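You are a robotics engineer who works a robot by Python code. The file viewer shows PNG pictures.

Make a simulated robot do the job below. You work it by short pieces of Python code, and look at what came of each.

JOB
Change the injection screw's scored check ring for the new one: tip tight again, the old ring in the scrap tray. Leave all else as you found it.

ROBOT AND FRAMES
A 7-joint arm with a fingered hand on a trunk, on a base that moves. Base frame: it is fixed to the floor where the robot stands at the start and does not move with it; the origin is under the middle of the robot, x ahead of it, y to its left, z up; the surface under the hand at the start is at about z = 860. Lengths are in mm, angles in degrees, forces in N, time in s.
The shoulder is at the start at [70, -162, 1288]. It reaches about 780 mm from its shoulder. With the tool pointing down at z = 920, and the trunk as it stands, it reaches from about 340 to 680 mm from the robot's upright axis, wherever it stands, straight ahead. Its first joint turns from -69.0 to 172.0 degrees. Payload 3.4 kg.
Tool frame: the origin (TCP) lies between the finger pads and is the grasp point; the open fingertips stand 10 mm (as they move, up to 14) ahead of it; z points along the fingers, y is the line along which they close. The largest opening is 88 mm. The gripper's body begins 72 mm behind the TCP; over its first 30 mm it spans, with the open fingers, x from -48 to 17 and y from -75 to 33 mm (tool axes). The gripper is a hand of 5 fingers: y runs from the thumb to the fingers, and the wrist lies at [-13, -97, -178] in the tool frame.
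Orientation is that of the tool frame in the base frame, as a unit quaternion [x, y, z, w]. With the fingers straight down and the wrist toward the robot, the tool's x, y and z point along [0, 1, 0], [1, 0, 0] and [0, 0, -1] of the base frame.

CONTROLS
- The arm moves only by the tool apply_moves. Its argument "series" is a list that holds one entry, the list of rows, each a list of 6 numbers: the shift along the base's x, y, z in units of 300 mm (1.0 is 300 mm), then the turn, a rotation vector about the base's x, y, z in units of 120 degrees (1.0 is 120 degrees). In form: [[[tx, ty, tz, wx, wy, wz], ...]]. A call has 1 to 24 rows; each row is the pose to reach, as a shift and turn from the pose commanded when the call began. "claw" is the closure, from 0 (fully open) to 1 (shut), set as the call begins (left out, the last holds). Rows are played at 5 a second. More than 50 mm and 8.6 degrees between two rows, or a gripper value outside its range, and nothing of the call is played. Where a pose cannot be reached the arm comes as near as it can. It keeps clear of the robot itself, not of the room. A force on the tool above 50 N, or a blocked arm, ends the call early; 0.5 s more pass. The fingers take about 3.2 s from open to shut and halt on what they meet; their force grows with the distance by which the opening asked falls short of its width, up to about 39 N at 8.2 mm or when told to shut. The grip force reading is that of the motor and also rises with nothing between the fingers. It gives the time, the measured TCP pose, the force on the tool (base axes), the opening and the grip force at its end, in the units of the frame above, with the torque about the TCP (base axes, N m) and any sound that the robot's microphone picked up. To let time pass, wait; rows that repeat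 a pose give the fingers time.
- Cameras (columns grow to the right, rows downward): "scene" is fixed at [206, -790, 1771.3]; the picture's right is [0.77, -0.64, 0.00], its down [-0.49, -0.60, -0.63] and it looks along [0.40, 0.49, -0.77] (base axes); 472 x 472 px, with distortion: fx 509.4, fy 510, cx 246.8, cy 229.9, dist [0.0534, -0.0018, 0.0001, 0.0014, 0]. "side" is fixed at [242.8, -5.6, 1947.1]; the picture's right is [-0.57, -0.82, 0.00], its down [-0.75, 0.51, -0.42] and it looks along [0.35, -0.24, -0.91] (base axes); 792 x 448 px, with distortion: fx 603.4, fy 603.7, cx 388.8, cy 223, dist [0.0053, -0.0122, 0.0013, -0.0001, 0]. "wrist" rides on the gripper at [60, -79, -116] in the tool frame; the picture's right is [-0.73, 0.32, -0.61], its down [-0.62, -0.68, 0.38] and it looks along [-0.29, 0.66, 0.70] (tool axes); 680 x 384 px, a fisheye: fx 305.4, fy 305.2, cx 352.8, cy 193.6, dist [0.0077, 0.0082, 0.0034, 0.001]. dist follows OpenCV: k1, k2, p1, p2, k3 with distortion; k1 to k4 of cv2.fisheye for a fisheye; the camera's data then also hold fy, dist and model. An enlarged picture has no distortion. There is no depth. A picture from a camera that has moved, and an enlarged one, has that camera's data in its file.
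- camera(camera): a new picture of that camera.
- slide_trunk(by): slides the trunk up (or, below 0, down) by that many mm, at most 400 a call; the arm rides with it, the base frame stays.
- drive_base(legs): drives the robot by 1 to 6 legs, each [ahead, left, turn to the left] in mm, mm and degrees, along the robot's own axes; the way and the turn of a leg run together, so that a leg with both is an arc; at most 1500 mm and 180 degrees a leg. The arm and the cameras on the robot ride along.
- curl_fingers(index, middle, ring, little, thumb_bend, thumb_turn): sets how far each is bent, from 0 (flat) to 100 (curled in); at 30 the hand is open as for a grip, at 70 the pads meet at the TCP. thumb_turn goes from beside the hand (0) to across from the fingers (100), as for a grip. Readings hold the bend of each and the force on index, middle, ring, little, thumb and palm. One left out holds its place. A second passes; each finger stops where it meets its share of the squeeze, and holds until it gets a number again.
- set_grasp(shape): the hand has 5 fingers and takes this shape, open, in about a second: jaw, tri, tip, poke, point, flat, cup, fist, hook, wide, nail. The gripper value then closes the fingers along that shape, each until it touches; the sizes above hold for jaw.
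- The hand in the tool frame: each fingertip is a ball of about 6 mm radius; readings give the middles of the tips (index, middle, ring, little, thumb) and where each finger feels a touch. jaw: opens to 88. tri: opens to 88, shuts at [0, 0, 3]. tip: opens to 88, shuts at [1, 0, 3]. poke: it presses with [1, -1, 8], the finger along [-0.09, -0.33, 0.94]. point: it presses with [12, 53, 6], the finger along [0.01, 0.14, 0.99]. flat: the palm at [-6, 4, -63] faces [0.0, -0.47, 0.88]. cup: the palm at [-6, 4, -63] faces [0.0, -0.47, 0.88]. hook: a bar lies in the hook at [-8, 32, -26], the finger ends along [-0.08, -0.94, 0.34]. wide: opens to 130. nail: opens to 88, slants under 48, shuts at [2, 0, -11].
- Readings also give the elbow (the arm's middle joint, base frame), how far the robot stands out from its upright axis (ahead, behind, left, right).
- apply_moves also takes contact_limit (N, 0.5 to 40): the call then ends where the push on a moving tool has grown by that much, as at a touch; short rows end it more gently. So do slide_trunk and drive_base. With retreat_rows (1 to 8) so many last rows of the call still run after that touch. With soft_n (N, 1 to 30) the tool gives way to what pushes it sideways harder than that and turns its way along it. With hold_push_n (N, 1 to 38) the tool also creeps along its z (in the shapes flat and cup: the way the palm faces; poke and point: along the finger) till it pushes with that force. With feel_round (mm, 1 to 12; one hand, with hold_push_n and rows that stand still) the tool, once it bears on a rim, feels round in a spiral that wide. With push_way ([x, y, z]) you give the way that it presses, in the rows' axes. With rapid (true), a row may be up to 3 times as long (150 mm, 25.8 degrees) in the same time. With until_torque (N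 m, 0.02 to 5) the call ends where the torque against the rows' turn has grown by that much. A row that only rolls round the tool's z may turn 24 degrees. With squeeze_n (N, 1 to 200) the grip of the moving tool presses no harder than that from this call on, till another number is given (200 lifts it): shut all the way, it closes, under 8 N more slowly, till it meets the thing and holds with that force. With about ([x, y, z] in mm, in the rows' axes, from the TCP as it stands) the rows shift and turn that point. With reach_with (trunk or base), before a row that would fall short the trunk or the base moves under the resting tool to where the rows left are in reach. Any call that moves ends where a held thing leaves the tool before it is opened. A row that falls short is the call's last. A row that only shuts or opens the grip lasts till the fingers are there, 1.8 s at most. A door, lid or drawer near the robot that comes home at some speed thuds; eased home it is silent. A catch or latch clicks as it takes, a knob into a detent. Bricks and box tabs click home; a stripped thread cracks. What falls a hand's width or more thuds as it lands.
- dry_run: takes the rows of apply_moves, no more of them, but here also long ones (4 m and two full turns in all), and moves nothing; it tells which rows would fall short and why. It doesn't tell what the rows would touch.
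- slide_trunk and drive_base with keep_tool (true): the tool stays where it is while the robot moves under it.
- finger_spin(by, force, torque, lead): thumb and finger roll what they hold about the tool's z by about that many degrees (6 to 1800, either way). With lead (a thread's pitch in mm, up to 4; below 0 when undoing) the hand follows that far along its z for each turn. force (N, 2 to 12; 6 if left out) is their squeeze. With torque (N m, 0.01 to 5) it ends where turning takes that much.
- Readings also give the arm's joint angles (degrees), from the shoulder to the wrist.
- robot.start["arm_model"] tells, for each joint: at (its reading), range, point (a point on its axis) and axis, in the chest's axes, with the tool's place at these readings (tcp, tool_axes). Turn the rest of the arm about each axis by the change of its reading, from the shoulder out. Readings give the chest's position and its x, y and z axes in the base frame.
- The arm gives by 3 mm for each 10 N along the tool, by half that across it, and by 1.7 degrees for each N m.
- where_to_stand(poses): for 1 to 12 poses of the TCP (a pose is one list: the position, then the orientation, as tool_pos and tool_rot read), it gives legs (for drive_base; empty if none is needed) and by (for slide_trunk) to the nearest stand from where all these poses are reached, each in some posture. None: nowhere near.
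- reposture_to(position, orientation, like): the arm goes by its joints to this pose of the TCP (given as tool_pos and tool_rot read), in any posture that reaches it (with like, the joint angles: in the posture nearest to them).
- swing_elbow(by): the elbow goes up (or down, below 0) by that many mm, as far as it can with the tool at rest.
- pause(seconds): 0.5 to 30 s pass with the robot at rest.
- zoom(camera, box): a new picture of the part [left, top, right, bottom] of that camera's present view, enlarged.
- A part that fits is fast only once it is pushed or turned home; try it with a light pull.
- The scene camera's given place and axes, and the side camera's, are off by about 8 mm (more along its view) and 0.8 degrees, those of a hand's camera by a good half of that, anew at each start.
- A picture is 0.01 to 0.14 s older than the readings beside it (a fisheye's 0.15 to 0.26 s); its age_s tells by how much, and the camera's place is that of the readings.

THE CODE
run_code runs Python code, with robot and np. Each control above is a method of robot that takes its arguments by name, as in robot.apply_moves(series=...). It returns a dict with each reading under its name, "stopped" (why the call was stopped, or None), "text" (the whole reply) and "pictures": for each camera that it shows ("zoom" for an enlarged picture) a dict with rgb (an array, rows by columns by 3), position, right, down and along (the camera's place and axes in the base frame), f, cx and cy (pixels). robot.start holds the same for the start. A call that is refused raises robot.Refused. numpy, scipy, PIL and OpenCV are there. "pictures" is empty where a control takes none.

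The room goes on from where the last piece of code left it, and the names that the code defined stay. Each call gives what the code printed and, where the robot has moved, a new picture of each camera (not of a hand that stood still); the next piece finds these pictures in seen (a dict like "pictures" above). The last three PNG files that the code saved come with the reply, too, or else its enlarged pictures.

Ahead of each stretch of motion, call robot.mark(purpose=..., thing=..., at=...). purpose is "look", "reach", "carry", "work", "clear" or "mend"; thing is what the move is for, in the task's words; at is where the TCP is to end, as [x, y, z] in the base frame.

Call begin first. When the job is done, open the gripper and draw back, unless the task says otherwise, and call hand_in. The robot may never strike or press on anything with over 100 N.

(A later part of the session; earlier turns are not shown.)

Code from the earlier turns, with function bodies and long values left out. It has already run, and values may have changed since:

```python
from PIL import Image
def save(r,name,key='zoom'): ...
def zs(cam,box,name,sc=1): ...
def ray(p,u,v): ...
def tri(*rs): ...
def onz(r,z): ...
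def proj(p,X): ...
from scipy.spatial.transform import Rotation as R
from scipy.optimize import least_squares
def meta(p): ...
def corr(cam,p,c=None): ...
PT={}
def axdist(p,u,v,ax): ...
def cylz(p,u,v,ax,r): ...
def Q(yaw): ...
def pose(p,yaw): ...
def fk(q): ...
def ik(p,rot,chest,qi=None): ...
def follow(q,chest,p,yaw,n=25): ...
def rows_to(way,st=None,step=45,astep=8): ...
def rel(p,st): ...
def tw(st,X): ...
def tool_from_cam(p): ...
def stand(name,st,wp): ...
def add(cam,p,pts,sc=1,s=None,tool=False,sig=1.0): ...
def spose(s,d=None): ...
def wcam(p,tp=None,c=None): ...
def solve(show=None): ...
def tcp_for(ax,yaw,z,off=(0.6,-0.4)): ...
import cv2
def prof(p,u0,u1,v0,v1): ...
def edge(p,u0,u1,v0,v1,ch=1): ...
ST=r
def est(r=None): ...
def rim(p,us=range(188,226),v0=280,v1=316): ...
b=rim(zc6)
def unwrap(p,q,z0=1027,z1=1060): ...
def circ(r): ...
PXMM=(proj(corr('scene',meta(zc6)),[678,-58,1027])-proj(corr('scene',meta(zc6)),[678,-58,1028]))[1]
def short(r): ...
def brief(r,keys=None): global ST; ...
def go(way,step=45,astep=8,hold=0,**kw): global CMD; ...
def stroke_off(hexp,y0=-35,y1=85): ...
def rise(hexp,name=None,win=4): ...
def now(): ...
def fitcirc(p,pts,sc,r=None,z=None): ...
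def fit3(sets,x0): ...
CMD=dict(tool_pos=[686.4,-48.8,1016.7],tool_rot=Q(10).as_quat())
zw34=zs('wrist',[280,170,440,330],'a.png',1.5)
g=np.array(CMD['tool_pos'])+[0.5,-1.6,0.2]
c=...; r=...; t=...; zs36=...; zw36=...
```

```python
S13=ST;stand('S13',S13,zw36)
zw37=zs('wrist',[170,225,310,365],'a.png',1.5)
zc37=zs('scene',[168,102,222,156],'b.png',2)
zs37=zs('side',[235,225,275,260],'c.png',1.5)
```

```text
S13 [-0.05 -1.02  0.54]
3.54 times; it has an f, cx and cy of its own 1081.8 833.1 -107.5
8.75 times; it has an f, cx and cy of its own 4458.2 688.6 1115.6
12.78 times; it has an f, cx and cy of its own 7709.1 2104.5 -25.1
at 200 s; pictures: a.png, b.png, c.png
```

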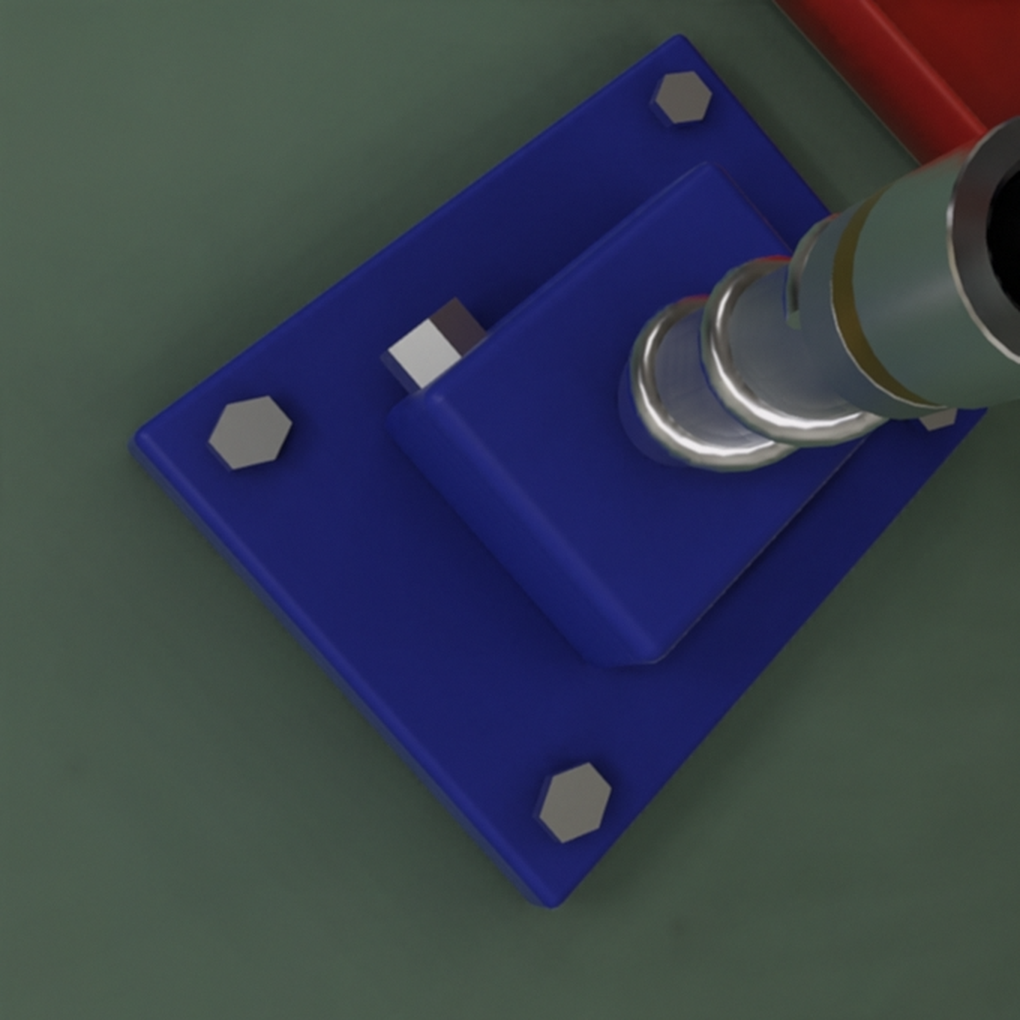

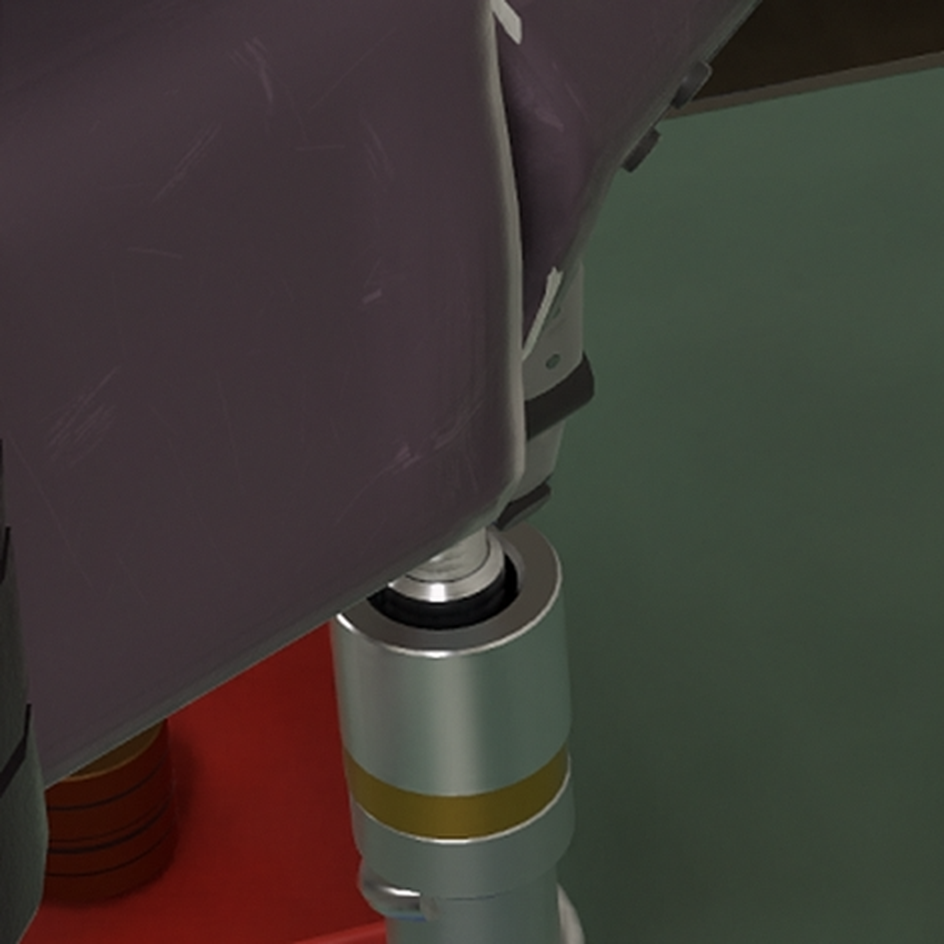

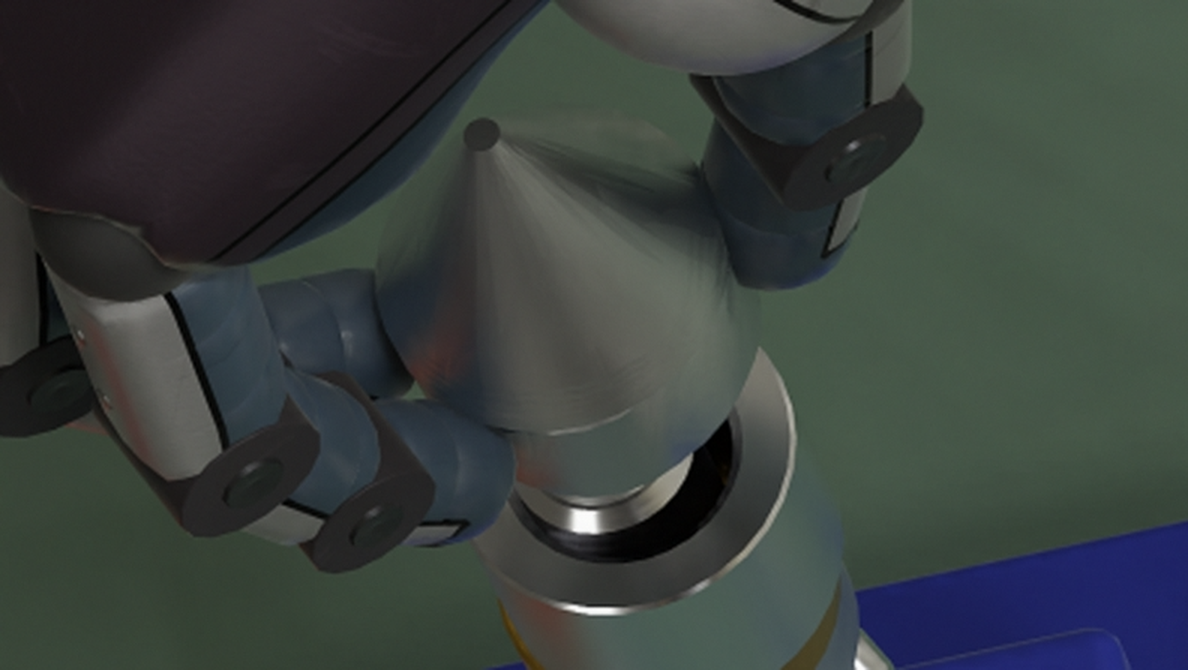

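```python
add('wrist',zw37,dict(b4=(684,97),b3=(251,433),b2=(575,803)),1.5,'S13')
add('side',zs36,dict(h1=(430,57)),1.5,'S13',True)
solve(['stud'])
qw=wcam(zw36,spose('S13'));qs=corr('side',meta(zs37))
def rr(q,pts,sc=1.5): return [ray(q,(u+.5)/sc-.5,(v+.5)/sc-.5) for u,v in pts]
rimr=rr(qw,[(457,395),(464,345),(480,305),(465,450),(485,495)])+rr(qs,[(530,488),(600,500),(670,470),(725,418),(757,345)])
coner=rr(qw,[(720,227),(800,253),(870,276),(845,320),(812,390)])
widr=rr(qw,[(660,214),(620,224),(590,243)])+rr(qs,[(378,270),(385,325),(410,372),(600,110),(660,128)])
ap=rr(qs,[(482,134)])[0]
def f(x):
    B=x[:3];Rm=R.from_rotvec(np.radians([x[3],x[4],0])).as_matrix();out=[]
    loc=lambda r_:(Rm.T@(r_[0]-B),Rm.T@r_[1])
    rad=lambda o,d,z:np.linalg.norm((o+d*(z-o[2])/d[2])[:2])
    for r_ in rimr: out.append(rad(*loc(r_),0.3)-x[5])
    for r_ in widr: out.append(min(rad(*loc(r_),z) for z in(14.5,16,17))-14.4)
    for r_ in coner: out.append(min(rad(*loc(r_),z)-(14.4-(z-17)*13.0/24.6) for z in np.linspace(17,41.6,120)))
    o,d=loc(ap);out+=list((o+d*(41.6-o[2])/d[2])[:2]*2)
    return np.array(out)
s=least_squares(f,[684,-48,1045,0,0,14]);print(s.x,s.fun.round(1),spose('S13')[0])
TB=s.x.copy()
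```

```text
cost 53.748844726409814 372
{'scene': array([ 5.93,  2.1 , -1.93, -0.05,  0.48, -0.56]), 'side': array([ 0.2 , -0.85, -3.79,  0.22,  0.25, -0.05]), 'wrist': array([ -0.54,  -1.14, -10.77,   0.34,  -0.07,   0.28])}
{'S0': array([ 0.66,  0.1 , -0.2 , -0.  , -0.  ,  0.  ]), 'S1': array([-0.46, -0.18,  0.18, -0.08,  0.01, -0.02]), 'S2': array([ 0.49, -0.24, -0.38, -0.  , -0.05, -0.01]), 'S3': array([-0.01,  0.62,  0.85,  0.03,  0.  ,  0.02]), 'S5': array([0.03, 0.36, 0.12, 0.1 , 0.04, 0.  ]), 'S7': array([ 0.15, -0.7 , -0.24, -0.01, -0.01, -0.01]), 'S8': array([-1.24,  1.1 ,  0.58, -0.01, -0.  ,  0.05]), 'S9': array([ 0.19,  0.59, -0.03,  0.  , -0.  , -0.  ]), 'S10': array([-0.23, -0.1 , -0.43, -0.01, -0.02, -0.01]), 'S11': array([ 0.12, -0.67, -0.02,  0.07, -0.03, -0.05]), 'S12': array([-0.29,  0.05, -0.22,  0.01,  0.02, -0.01]), 'S13': array([ 0.54, -0.85, -0.22, -0.06, -0.03,  0.03])}
stud [ 685.27  -46.68 1040.09] [0.4  0.35 0.61]
res 82 wrist k_th0 [ 0.92 -2.02]
[ 683.61  -49.91 1045.57   -0.77    1.89   13.57] [-0.3 -0.3  0.2 -0.   0.2 -0.1  0.5 -0.1 -0.3  0.1  0.1 -0.3 -0.7  0.3  0.1 -0.   0.4  0.7  0.4  0.2 -0.  -2.5 -1.8  1.3 -0.4] [ 683.21  -46.36 1057.96]
at 200 s; pictures: none, as the robot has not moved
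```

```python
widr=rr(qw,[(660,214),(620,224),(590,243)])+rr(qs,[(378,270),(385,325),(410,372)])
s=least_squares(f,[684,-48,1045,0,0,14]);print(s.x,s.fun.round(1));TB=s.x.copy()
def overlay(p,q,x,name,sc=1.5,gain=1.4):
    im=cv2.resize(np.clip(p['rgb']*gain,0,255).astype(np.uint8),None,fx=sc,fy=sc,interpolation=cv2.INTER_CUBIC);Rm=R.from_rotvec(np.radians([x[3],x[4],0]))
    for z,r_ in[(0.3,x[5]),(14.4,14.3),(17,14.4),(41.6,1.4)]:
        for a in np.linspace(0,2*np.pi,48 if r_>2 else 10):
            u=(proj(q,x[:3]+Rm.apply([r_*np.cos(a),r_*np.sin(a),z]))+.5)*sc-.5;cv2.circle(im,(int(round(u[0])),int(round(u[1]))),1,(255,255,0),-1)
    Image.fromarray(im).save(name)
overlay(zw36,qw,TB,'a.png');overlay(zs37,qs,TB,'b.png')
```

```text
[ 683.34  -49.76 1045.29   -0.64    2.5    13.31] [-0.3 -0.3  0.1  0.   0.4 -0.1  0.4 -0.2 -0.3  0.3  0.  -0.5 -0.8  0.3  0.  -0.2  0.4  0.2  0.1 -2.5 -1.7  1.3 -0.6]
at 200 s; pictures: a.png, b.png
```

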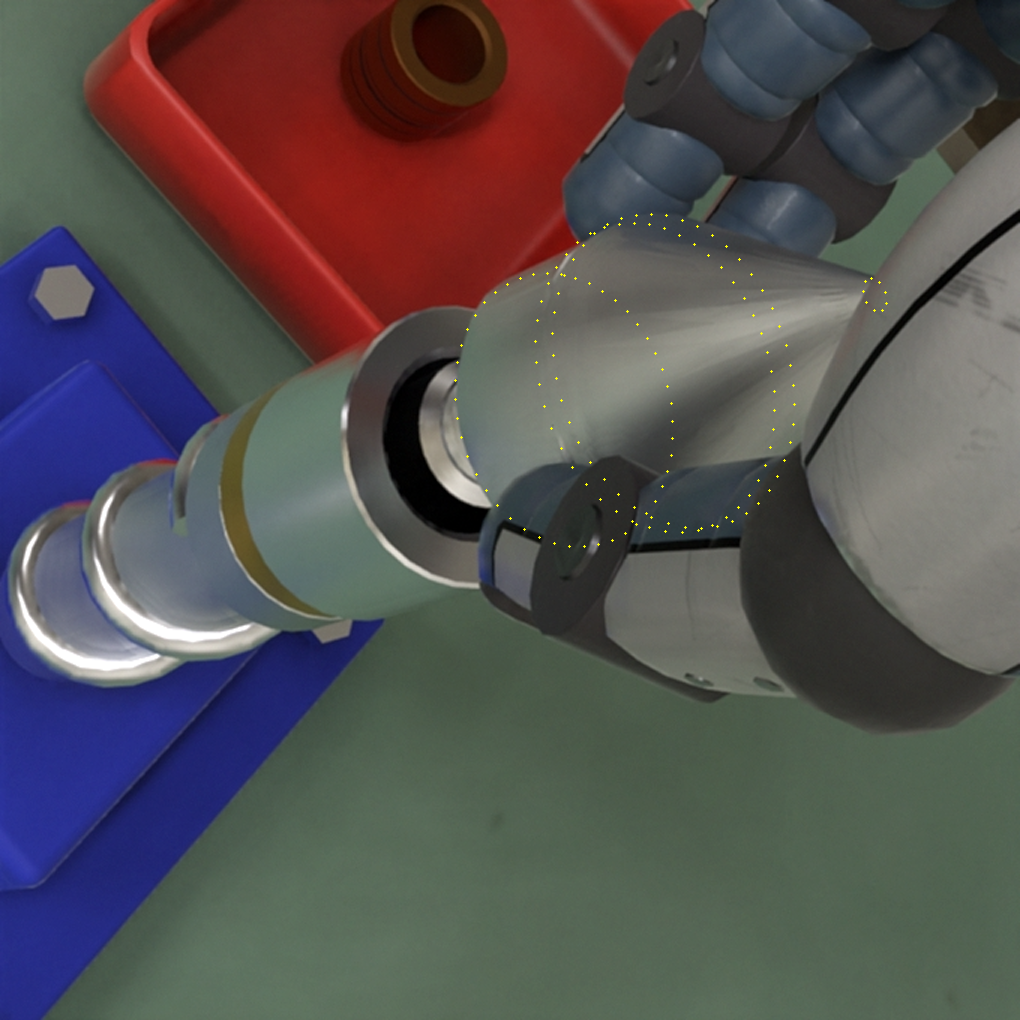

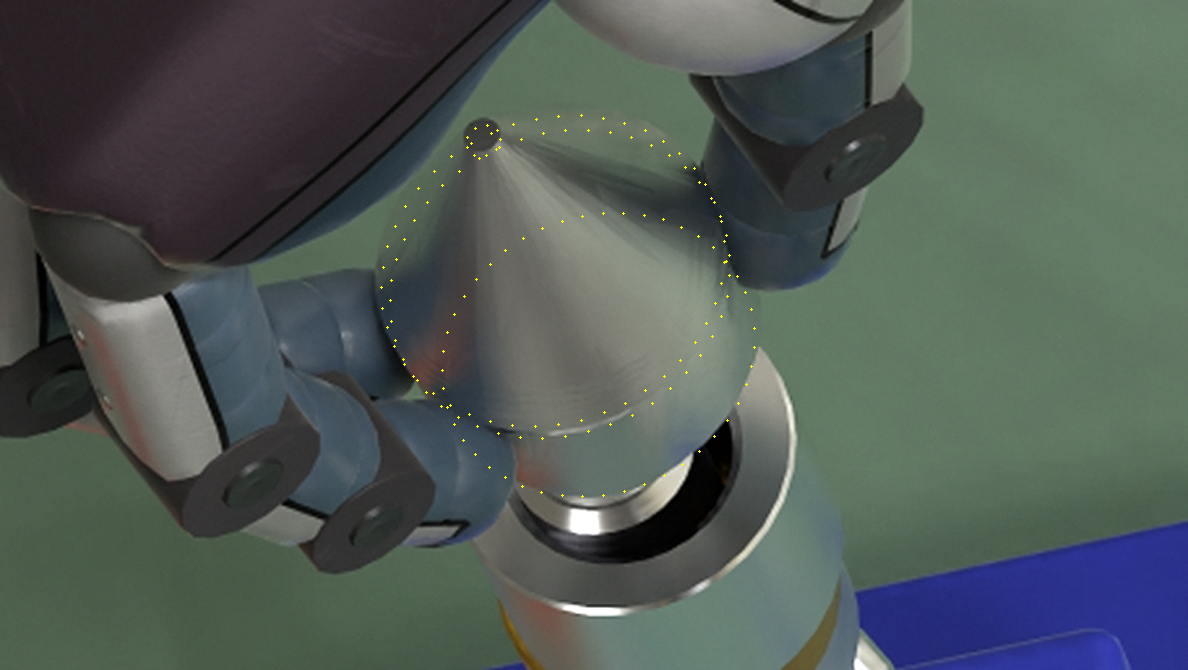

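```python
widr=rr(qw,[(660,214),(620,224),(590,243)])+rr(qs,[(378,270),(385,325),(410,372),(600,110),(660,128)])
coner=rr(qw,[(720,227),(800,253),(870,276)])
s=least_squares(f,[684,-48,1045,0,0,14]);print(s.x,s.fun.round(1));TB=s.x.copy()
print(np.sqrt(np.diag(np.linalg.inv(s.jac.T@s.jac)))*0.25)
sh=fit3([(qw,1.5,[(419,420),(428,385),(450,363),(428,465),(455,497),(480,508)]),(qs,1.5,[(590,535),(540,518),(650,515),(692,462)]),(corr('scene',meta(zc37)),2,[(440,602),(480,593),(504,566)])],[685,-47,1025,8])
```

```text
[ 684.1   -49.84 1046.23   -0.39    1.67   14.25] [-0.1 -0.2  0.2  0.1  0.2 -0.3  0.5 -0.  -0.3 -0.1  0.1 -0.  -0.2 -0.1 -0.   0.  -0.2  0.3  0.2  0.  -0.1 -0.   0.1]
[0.25 0.14 0.2  0.28 0.44 0.2 ]
[ 685.3   -46.63 1025.52    8.15] [-0.   0.1  0.1 -0.  -0.1 -0.1  0.  -0.1 -0.2  0.  -0.   0.2  0.1]
at 200 s; pictures: none, as the robot has not moved
```

```python
RT=R.from_rotvec(np.radians([0.3,-1.5,0]))*Q(85)
c=np.array(CMD['tool_pos'])+[0.5,3.1,-3.0]
r=go([(c,RT)],step=2.5,hold=1)
t,Rt=now()
zw38=zs('wrist',[250,190,410,350],'a.png',1.5)
zs38=zs('side',[235,225,275,260],'c.png',1.5)
zw39=robot.zoom(camera='wrist',box=[170,225,310,365])['pictures']['zoom']
def track(p0,p1,uv,sc=1.5,w=22,sr=60):
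    u,v=int(round(uv[0]/sc)),int(round(uv[1]/sc));g0_=cv2.cvtColor(p0['rgb'],cv2.COLOR_RGB2GRAY);g1_=cv2.cvtColor(p1['rgb'],cv2.COLOR_RGB2GRAY)
    u0,v0=max(u-w-sr,0),max(v-w-sr,0)
    m=cv2.matchTemplate(g1_[v0:v+w+sr+1,u0:u+w+sr+1],g0_[v-w:v+w+1,u-w:u+w+1],cv2.TM_CCOEFF_NORMED);j,i=np.unravel_index(m.argmax(),m.shape)
    sub=lambda a,b_,c_:0.5*(a-c_)/(a-2*b_+c_)
    return (uv[0]+(u0+i+w-u+sub(*m[j,i-1:i+2]))*sc,uv[1]+(v0+j+w-v+sub(*m[j-1:j+2,i]))*sc),m.max()
def moved(p0,p1,s0,pts):
    t0,R0=spose(s0);R1=tool_from_cam(p1)[1]*tool_from_cam(p0)[1].inv()*R0
    obs={n:track(p0,p1,uv) for n,uv in pts.items()};print({n:round(float(o[1]),2) for n,o in obs.items()})
    return obs
stand('S14',r,zw38)
obs=moved(zw37,zw39,'S13',dict(b4=(684,97),b3=(251,433),b2=(575,803)))
add('wrist',zw39,{n:o[0] for n,o in obs.items()},1.5,'S14')
print(track(zs37,zs38,(482,134)))
```

```text
200.9 None pos [683.7, -42.1, 1053.5] F [-0.4, -1.0, -0.3] T [-0.03, 0.01, 0.01] w 19.7 ff [4.7, 6.9, 0.0, 0.0, 11.1, 0.0] []
now [ 684.3   -42.83 1053.77] [-1.49 -0.42 85.  ] cmd [ 685.8  -43.2 1054. ]
3.73 times; it has an f, cx and cy of its own 1139.2 440.4 13.6
12.78 times; it has an f, cx and cy of its own 7709.1 2104.5 -25.1
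S14 [ 0.6  -0.73  0.27]
{'b4': 0.99, 'b3': 0.95, 'b2': 0.96}
((np.float64(446.7500433176756), np.float64(171.58676646649837)), np.float32(0.87648046))
at 201 s; pictures: scene, wrist, side, a.png, c.png
```

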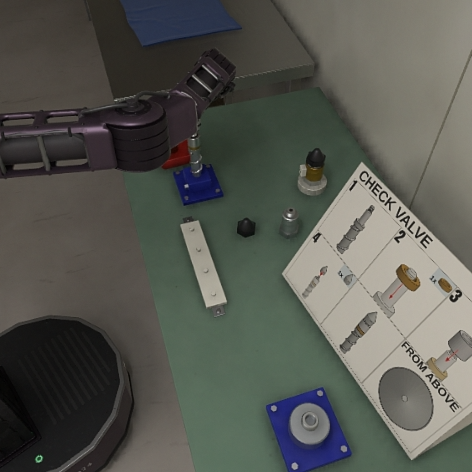

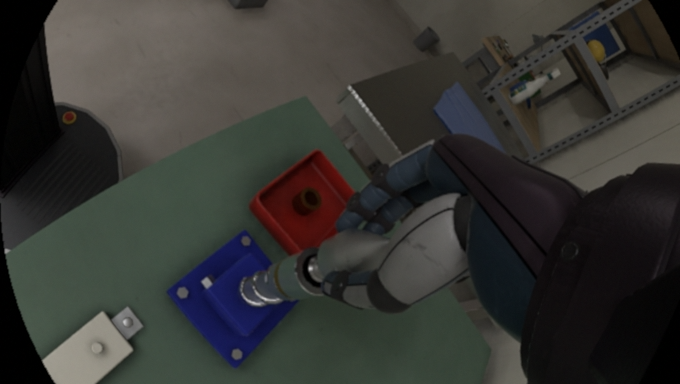

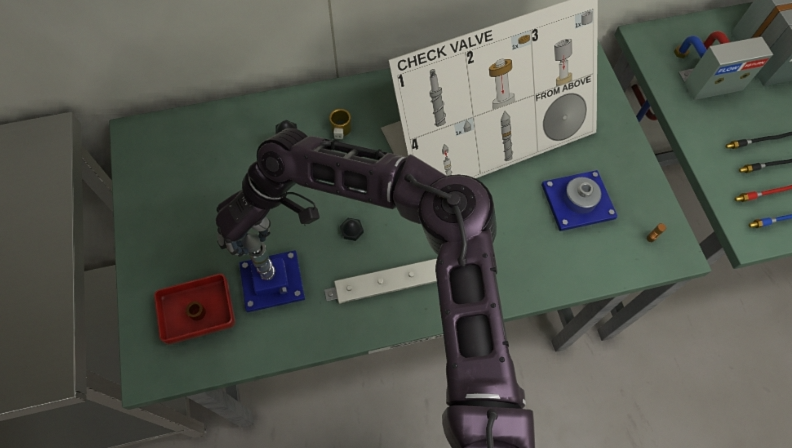

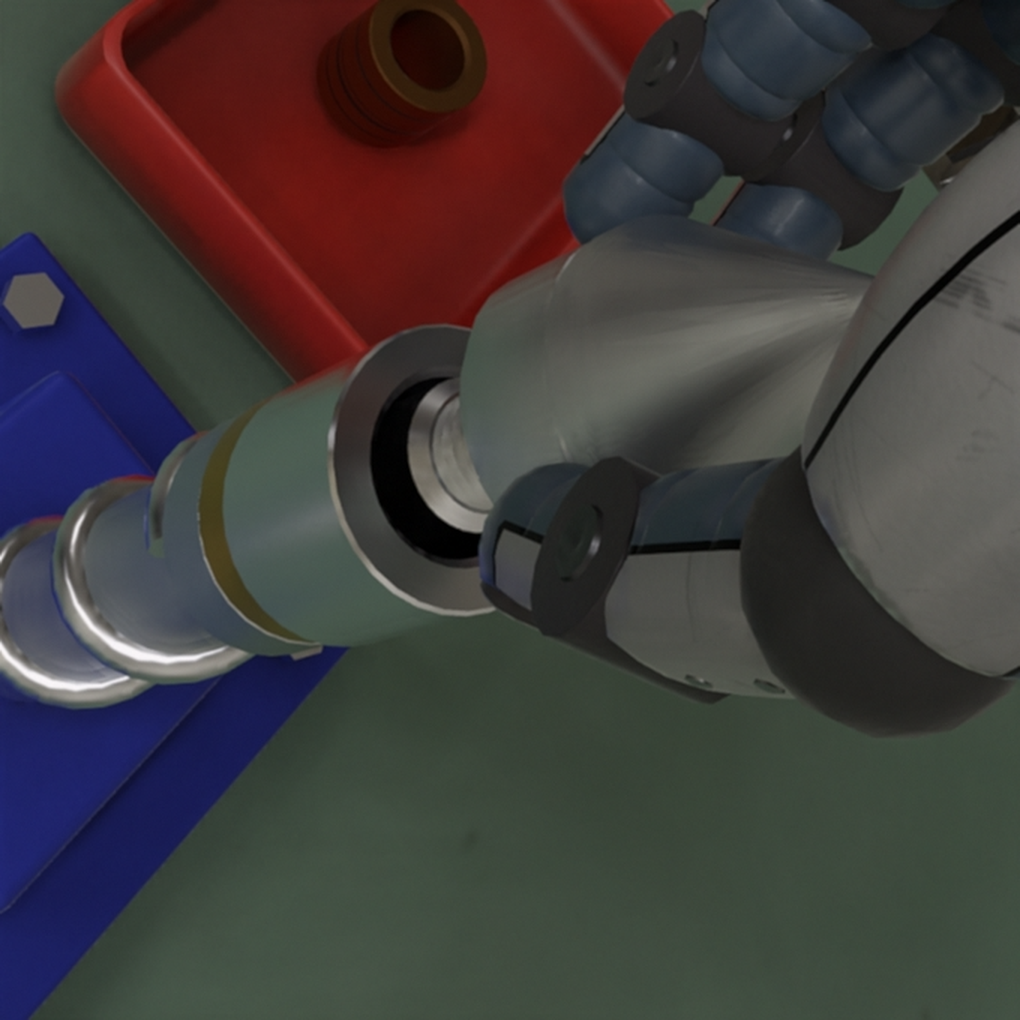

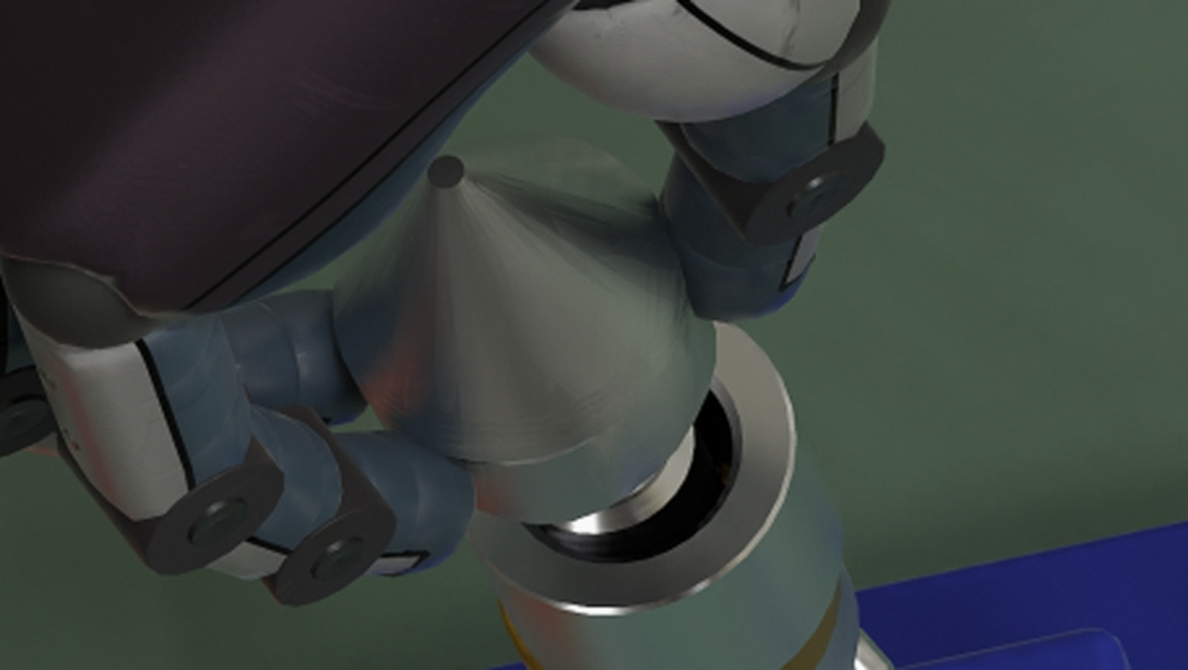

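```python
import io,contextlib
with contextlib.redirect_stdout(io.StringIO()): solve(['stud'])
qw=wcam(zw38,spose('S14'));qs=corr('side',meta(zs38))
rimr=rr(qw,[(460,395),(467,345),(481,308),(468,450),(488,495)])+rr(qs,[(490,511),(555,525),(640,485),(690,428),(716,360)])
coner=rr(qw,[(720,228),(800,254),(872,277)])
widr=rr(qw,[(662,215),(622,225),(590,245)])+rr(qs,[(335,320),(345,365),(375,410),(555,137),(615,155)])
ap=rr(qs,[(446.5,171.6)])[0]
s=least_squares(f,[684,-48,1045,0,0,14]);print(s.x,s.fun.round(1),PT['stud'],spose('S14')[0]);TB=s.x.copy()
d=np.r_[PT['stud'][:2]-TB[:2],0];print(d)
if np.linalg.norm(d)<1.6:
    c=np.array(CMD['tool_pos'])+d*0.7;C14=c.copy()
    r=go([(c+[0,0,-1],RT),(c+[0,0,-13],RT)],step=2,contact_limit=3);circ(r)
    t,Rt=now()
    zw40=zs('wrist',[250,190,410,350],'a.png',1.5)
    zs40=zs('side',[235,225,275,260],'c.png',1.5)
    uv=track(zs38,zs40,(446.5,171.6))[0];print(uv,axdist(qs,(uv[0]+.5)/1.5-.5,(uv[1]+.5)/1.5-.5,PT['stud'][:2]),PT['apex'])
```

```text
[ 685.22  -45.87 1042.98   -0.28    0.59   14.06] [ 0.3  0.3  0.7  0.4  0.4 -0.7  0.1 -0.6 -0.8 -0.1  0.2  0.3  0.2  0.3  0.3  0.1  0.2  0.4  0.2 -0.  -0.2  0.1  0. ] [ 685.4   -46.7  1039.96] [ 683.77  -42.13 1054.06]
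[ 0.18 -0.83  0.  ]
202.6 stopped in row 6: the force on the tool changed by as much as was asked; the commanded pose now lies on the row's line, as far along as the tool got pos [682.5, -44.0, 1047.3] F [-2.2, -0.1, -0.3] T [0.05, 0.04, -0.03] w 19.9 ff [4.8, 7.0, 0.0, 0.0, 11.9, 0.0] []
["stopped in row 6: the force on the tool changed by as much as was asked; the commanded pose now lies on the row's line, as far along as the tool got"]
centre [-1.32 -4.14] R 18.3 angles [ 27.39 -20.43  -3.49]
now [ 684.4   -42.86 1046.74] [-1.33 -0.45 85.06] cmd [ 682.5  -44.  1047.3]
3.73 times; it has an f, cx and cy of its own 1139.2 440.4 13.6
12.78 times; it has an f, cx and cy of its own 7709.1 2104.5 -25.1
(np.float64(481.3154356479645), np.float64(209.49676630496978)) (-0.1, np.float64(1076.1)) [ 685.4   -46.67 1068.93]
at 203 s; pictures: scene, wrist, side, a.png, c.png
```

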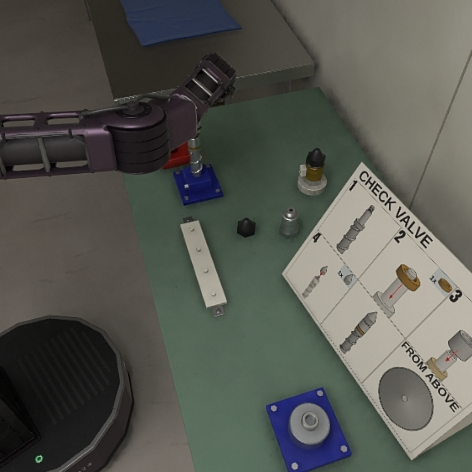

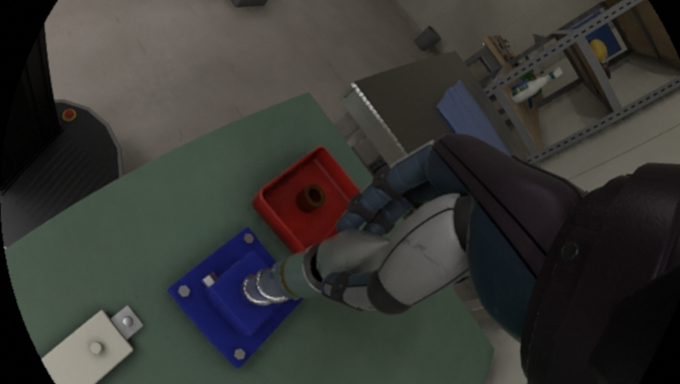

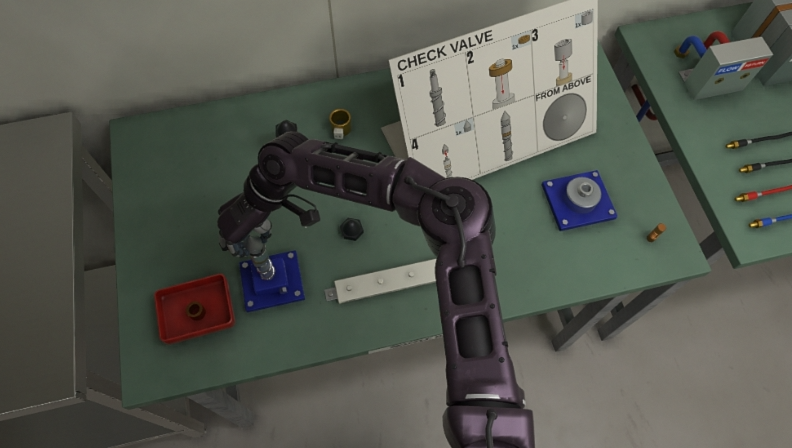

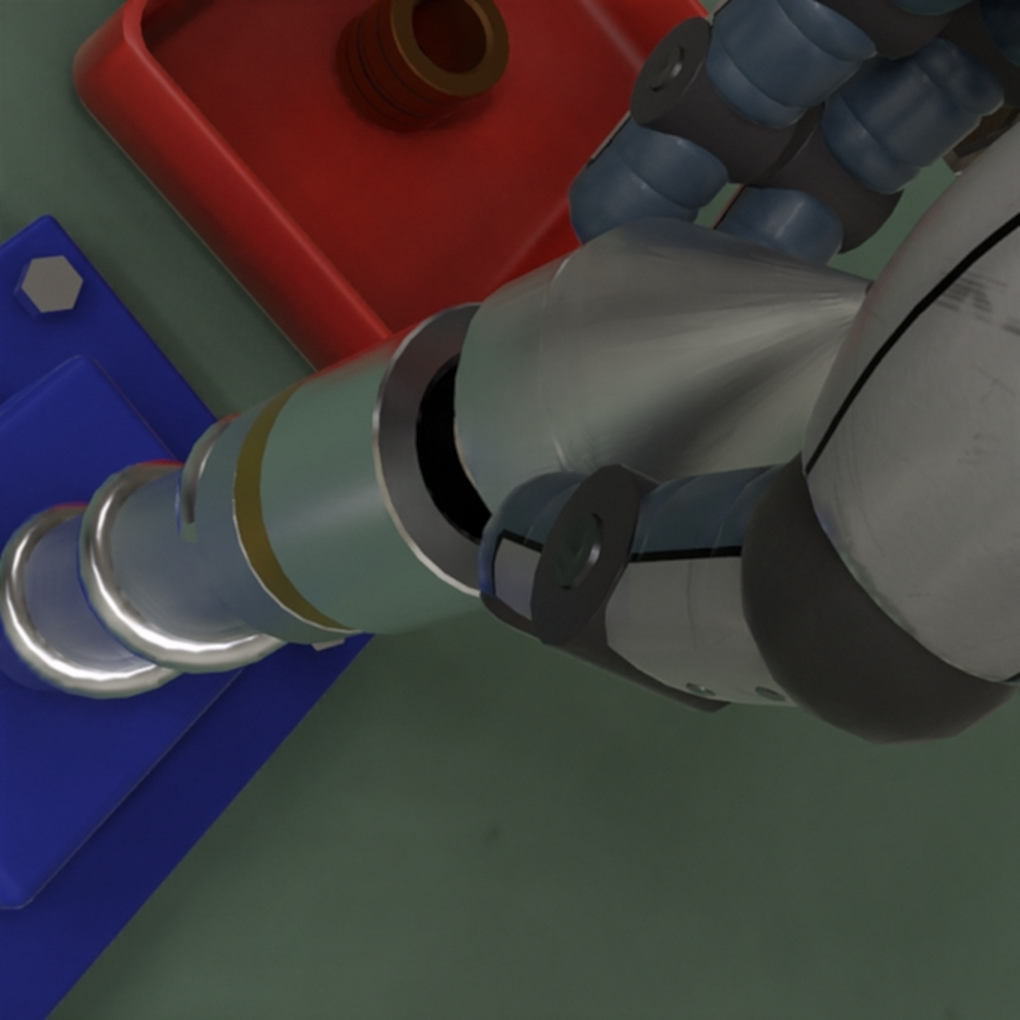

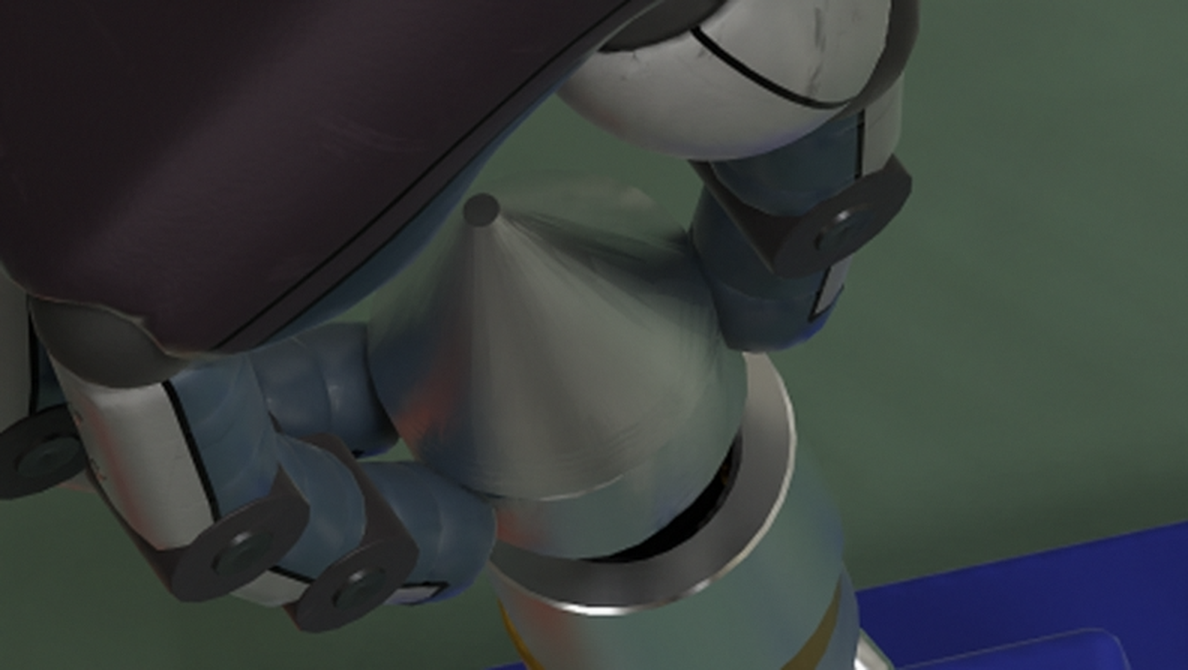

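```python
c=np.array([C14[0],C14[1],1047.0]);CMD=dict(tool_pos=list(c),tool_rot=RT.as_quat())
axc=c+[0.4-1.0,-3.45,0]
way=[]
for k in range(0,16):
    Rz=R.from_euler('z',-8*k,degrees=True)
    way.append((axc+Rz.apply([-0.4,3.45,0])+[0,0,-2.0-0.6*k/15],Rz*RT))
robot.mark(purpose='work',thing='screw tip',at=[685.4,-46.7,1039])
r=go(way,astep=8.3,until_torque=0.15,hold=1);circ(r)
t,Rt=now();print(axc)
h,p=rise(6.7,'a.png')
```

```text
206.2 None pos [687.8, -47.5, 1046.3] F [2.9, 1.1, 3.0] T [0.02, 0.01, 0.04] w 18.4 ff [5.8, 8.1, 0.0, 0.1, 11.3, 0.1] []
centre [-3.42 -2.9 ] R 18.3 angles [ 35.04 -16.11  -8.84]
now [ 687.49  -47.35 1045.47] [ -1.43  -0.75 -35.18] cmd [ 688.51  -48.61 1044.4 ]
[ 685.32  -47.23 1047.  ]
rise 6.66 0.93
at 206 s; pictures: scene, wrist, side, a.png
```

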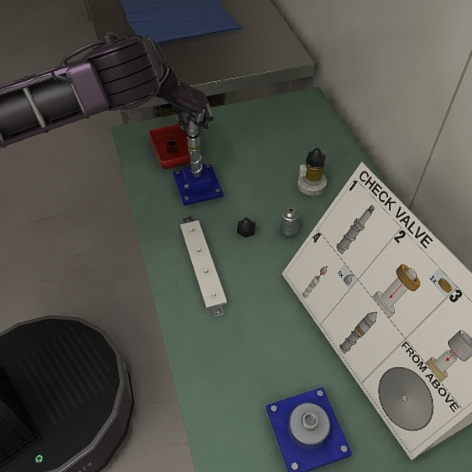

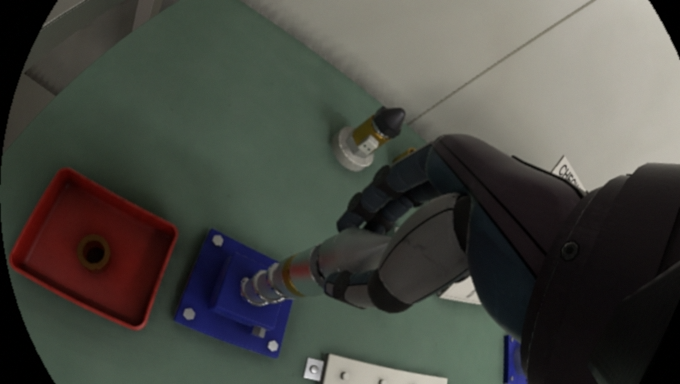

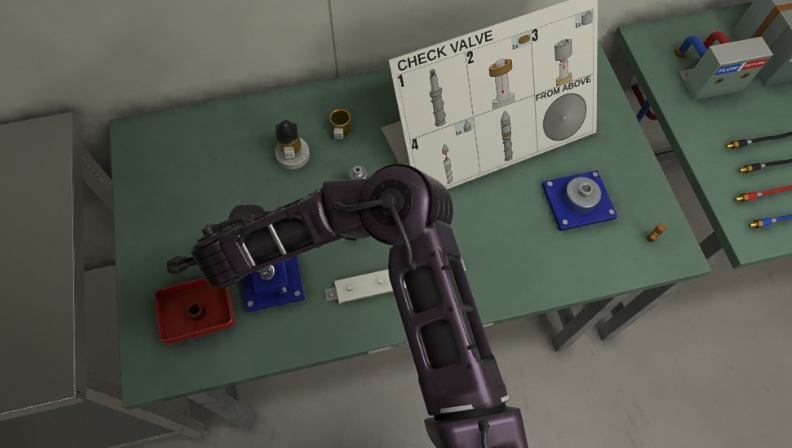

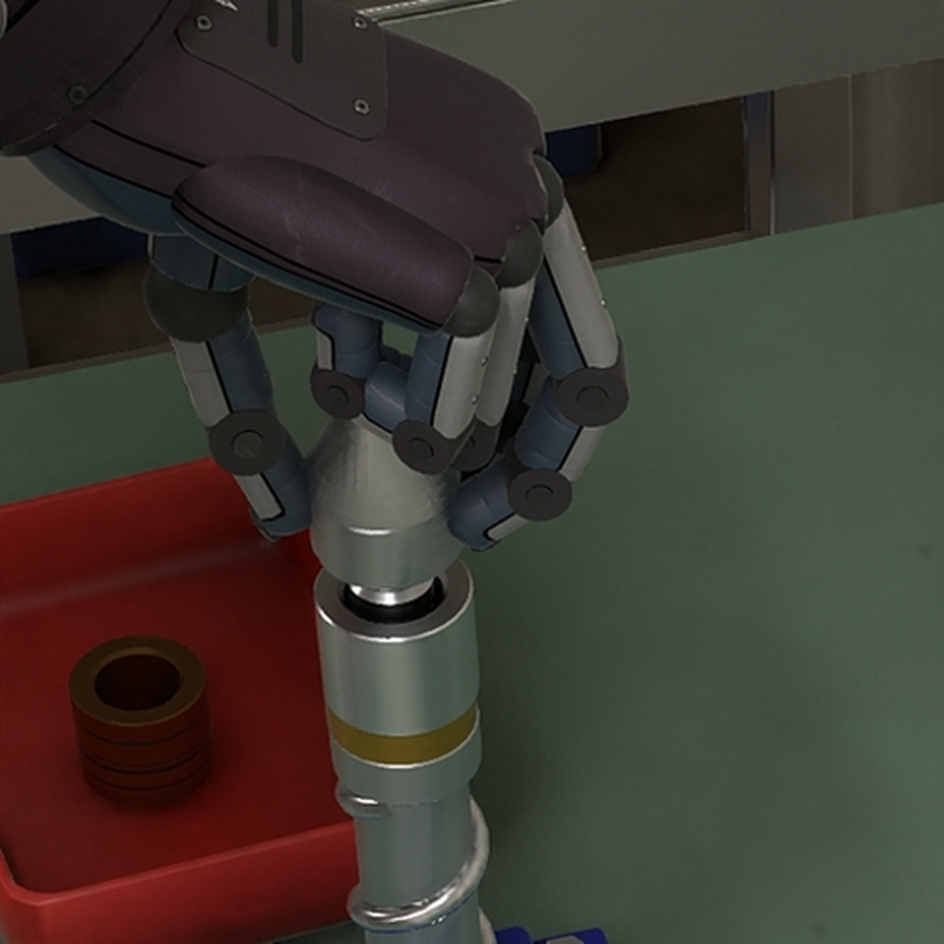

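```python
def height(hexp,name=None,p=None,win=3):
    p=p or robot.zoom(camera='scene',box=[160,85,240,165])['pictures']['zoom']
    if name: Image.fromarray(p['rgb']).resize((944,944),Image.LANCZOS).save(name)
    G=p['rgb'].astype(float).sum(2);D=np.abs(np.diff(G,axis=0));hs=np.arange(hexp-1.3,hexp+1.3,0.05);sc=[]
    for h_ in hs: sc.append(np.mean([np.sqrt(np.interp(b[i]-h_*PXMM,np.arange(D.shape[0]),D[:,u])) for i,u in enumerate(range(188,226))]))
    h_=hs[int(np.argmax(sc))];print('height',round(h_,2));return float(h_)
h=height(6.9,p=p)
g2=np.array([axc[0],axc[1],1039.0])
def stroke_on(h,y0=85,y1=-35,tq=0.15,first=False):
    p=g2+[0,0,h]
    yc=(R.from_quat(CMD['tool_rot'])*Q(0).inv()).as_euler('xyz',degrees=True)[2]
    c=np.array(CMD['tool_pos'])
    go([((c+p)/2 if not first else c+[0,0,1],R.from_quat(CMD['tool_rot'])),(p,yc),(p,y0)],astep=20.2,claw=0.54)
    r=go([(p,y0)],claw=1.0,squeeze_n=12);circ(r)
    r=go([(p+[0,0,-1.0],y0-15),(p+[0,0,-1.6],y1)],astep=15.1,until_torque=tq)
    return r
for i in range(2):
    r=stroke_on(h,first=(i==0));hp=h;h=height(h-0.5,'a.png')
    if r['stopped']: break
```

```text
height 6.0
210.2 None pos [685.1, -46.1, 1043.3] F [-0.2, -0.5, -0.5] T [0.04, -0.02, -0.02] w 41.4 ff [0.0, 0.1, 0.0, 0.0, 0.1, 0.0] []
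212.8 None pos [684.6, -46.0, 1043.2] F [0.23, 0.03, 0.1] T [0.01, 0.01, -0.02] w 22.2 ff [4.4, 5.3, 0.1, 0.0, 8.8, 0.0] []
centre [ 0.3  -0.69] R 17.9 angles [ 27.58 -25.43   2.56]
214.9 None pos [684.5, -45.7, 1043.4] F [1.1, -1.7, 0.1] T [-0.02, 0.01, 0.06] w 22.0 ff [7.2, 6.3, 0.0, 0.1, 10.0, 0.0] []
height 6.0
218.3 None pos [682.2, -46.1, 1045.3] F [-0.6, 0.1, 0.7] T [0.02, 0.0, 0.04] w 40.6 ff [0.0, 0.1, 0.1, 0.0, 0.0, 0.0] []
220.1 None pos [684.2, -45.4, 1046.1] F [-0.05, 0.29, 0.18] T [0.0, -0.01, 0.01] w 22.2 ff [4.0, 4.4, 0.0, 0.0, 7.7, 0.0] []
centre [-0.18 -1.24] R 18.5 angles [ 24.23 -21.    -2.42]
222.3 None pos [686.4, -45.5, 1044.0] F [0.9, -1.1, 1.8] T [-0.01, -0.01, 0.0] w 20.5 ff [6.5, 5.4, 0.1, 0.0, 10.1, 0.0] []
height 5.5
at 222 s; pictures: scene, wrist, side, a.png
```

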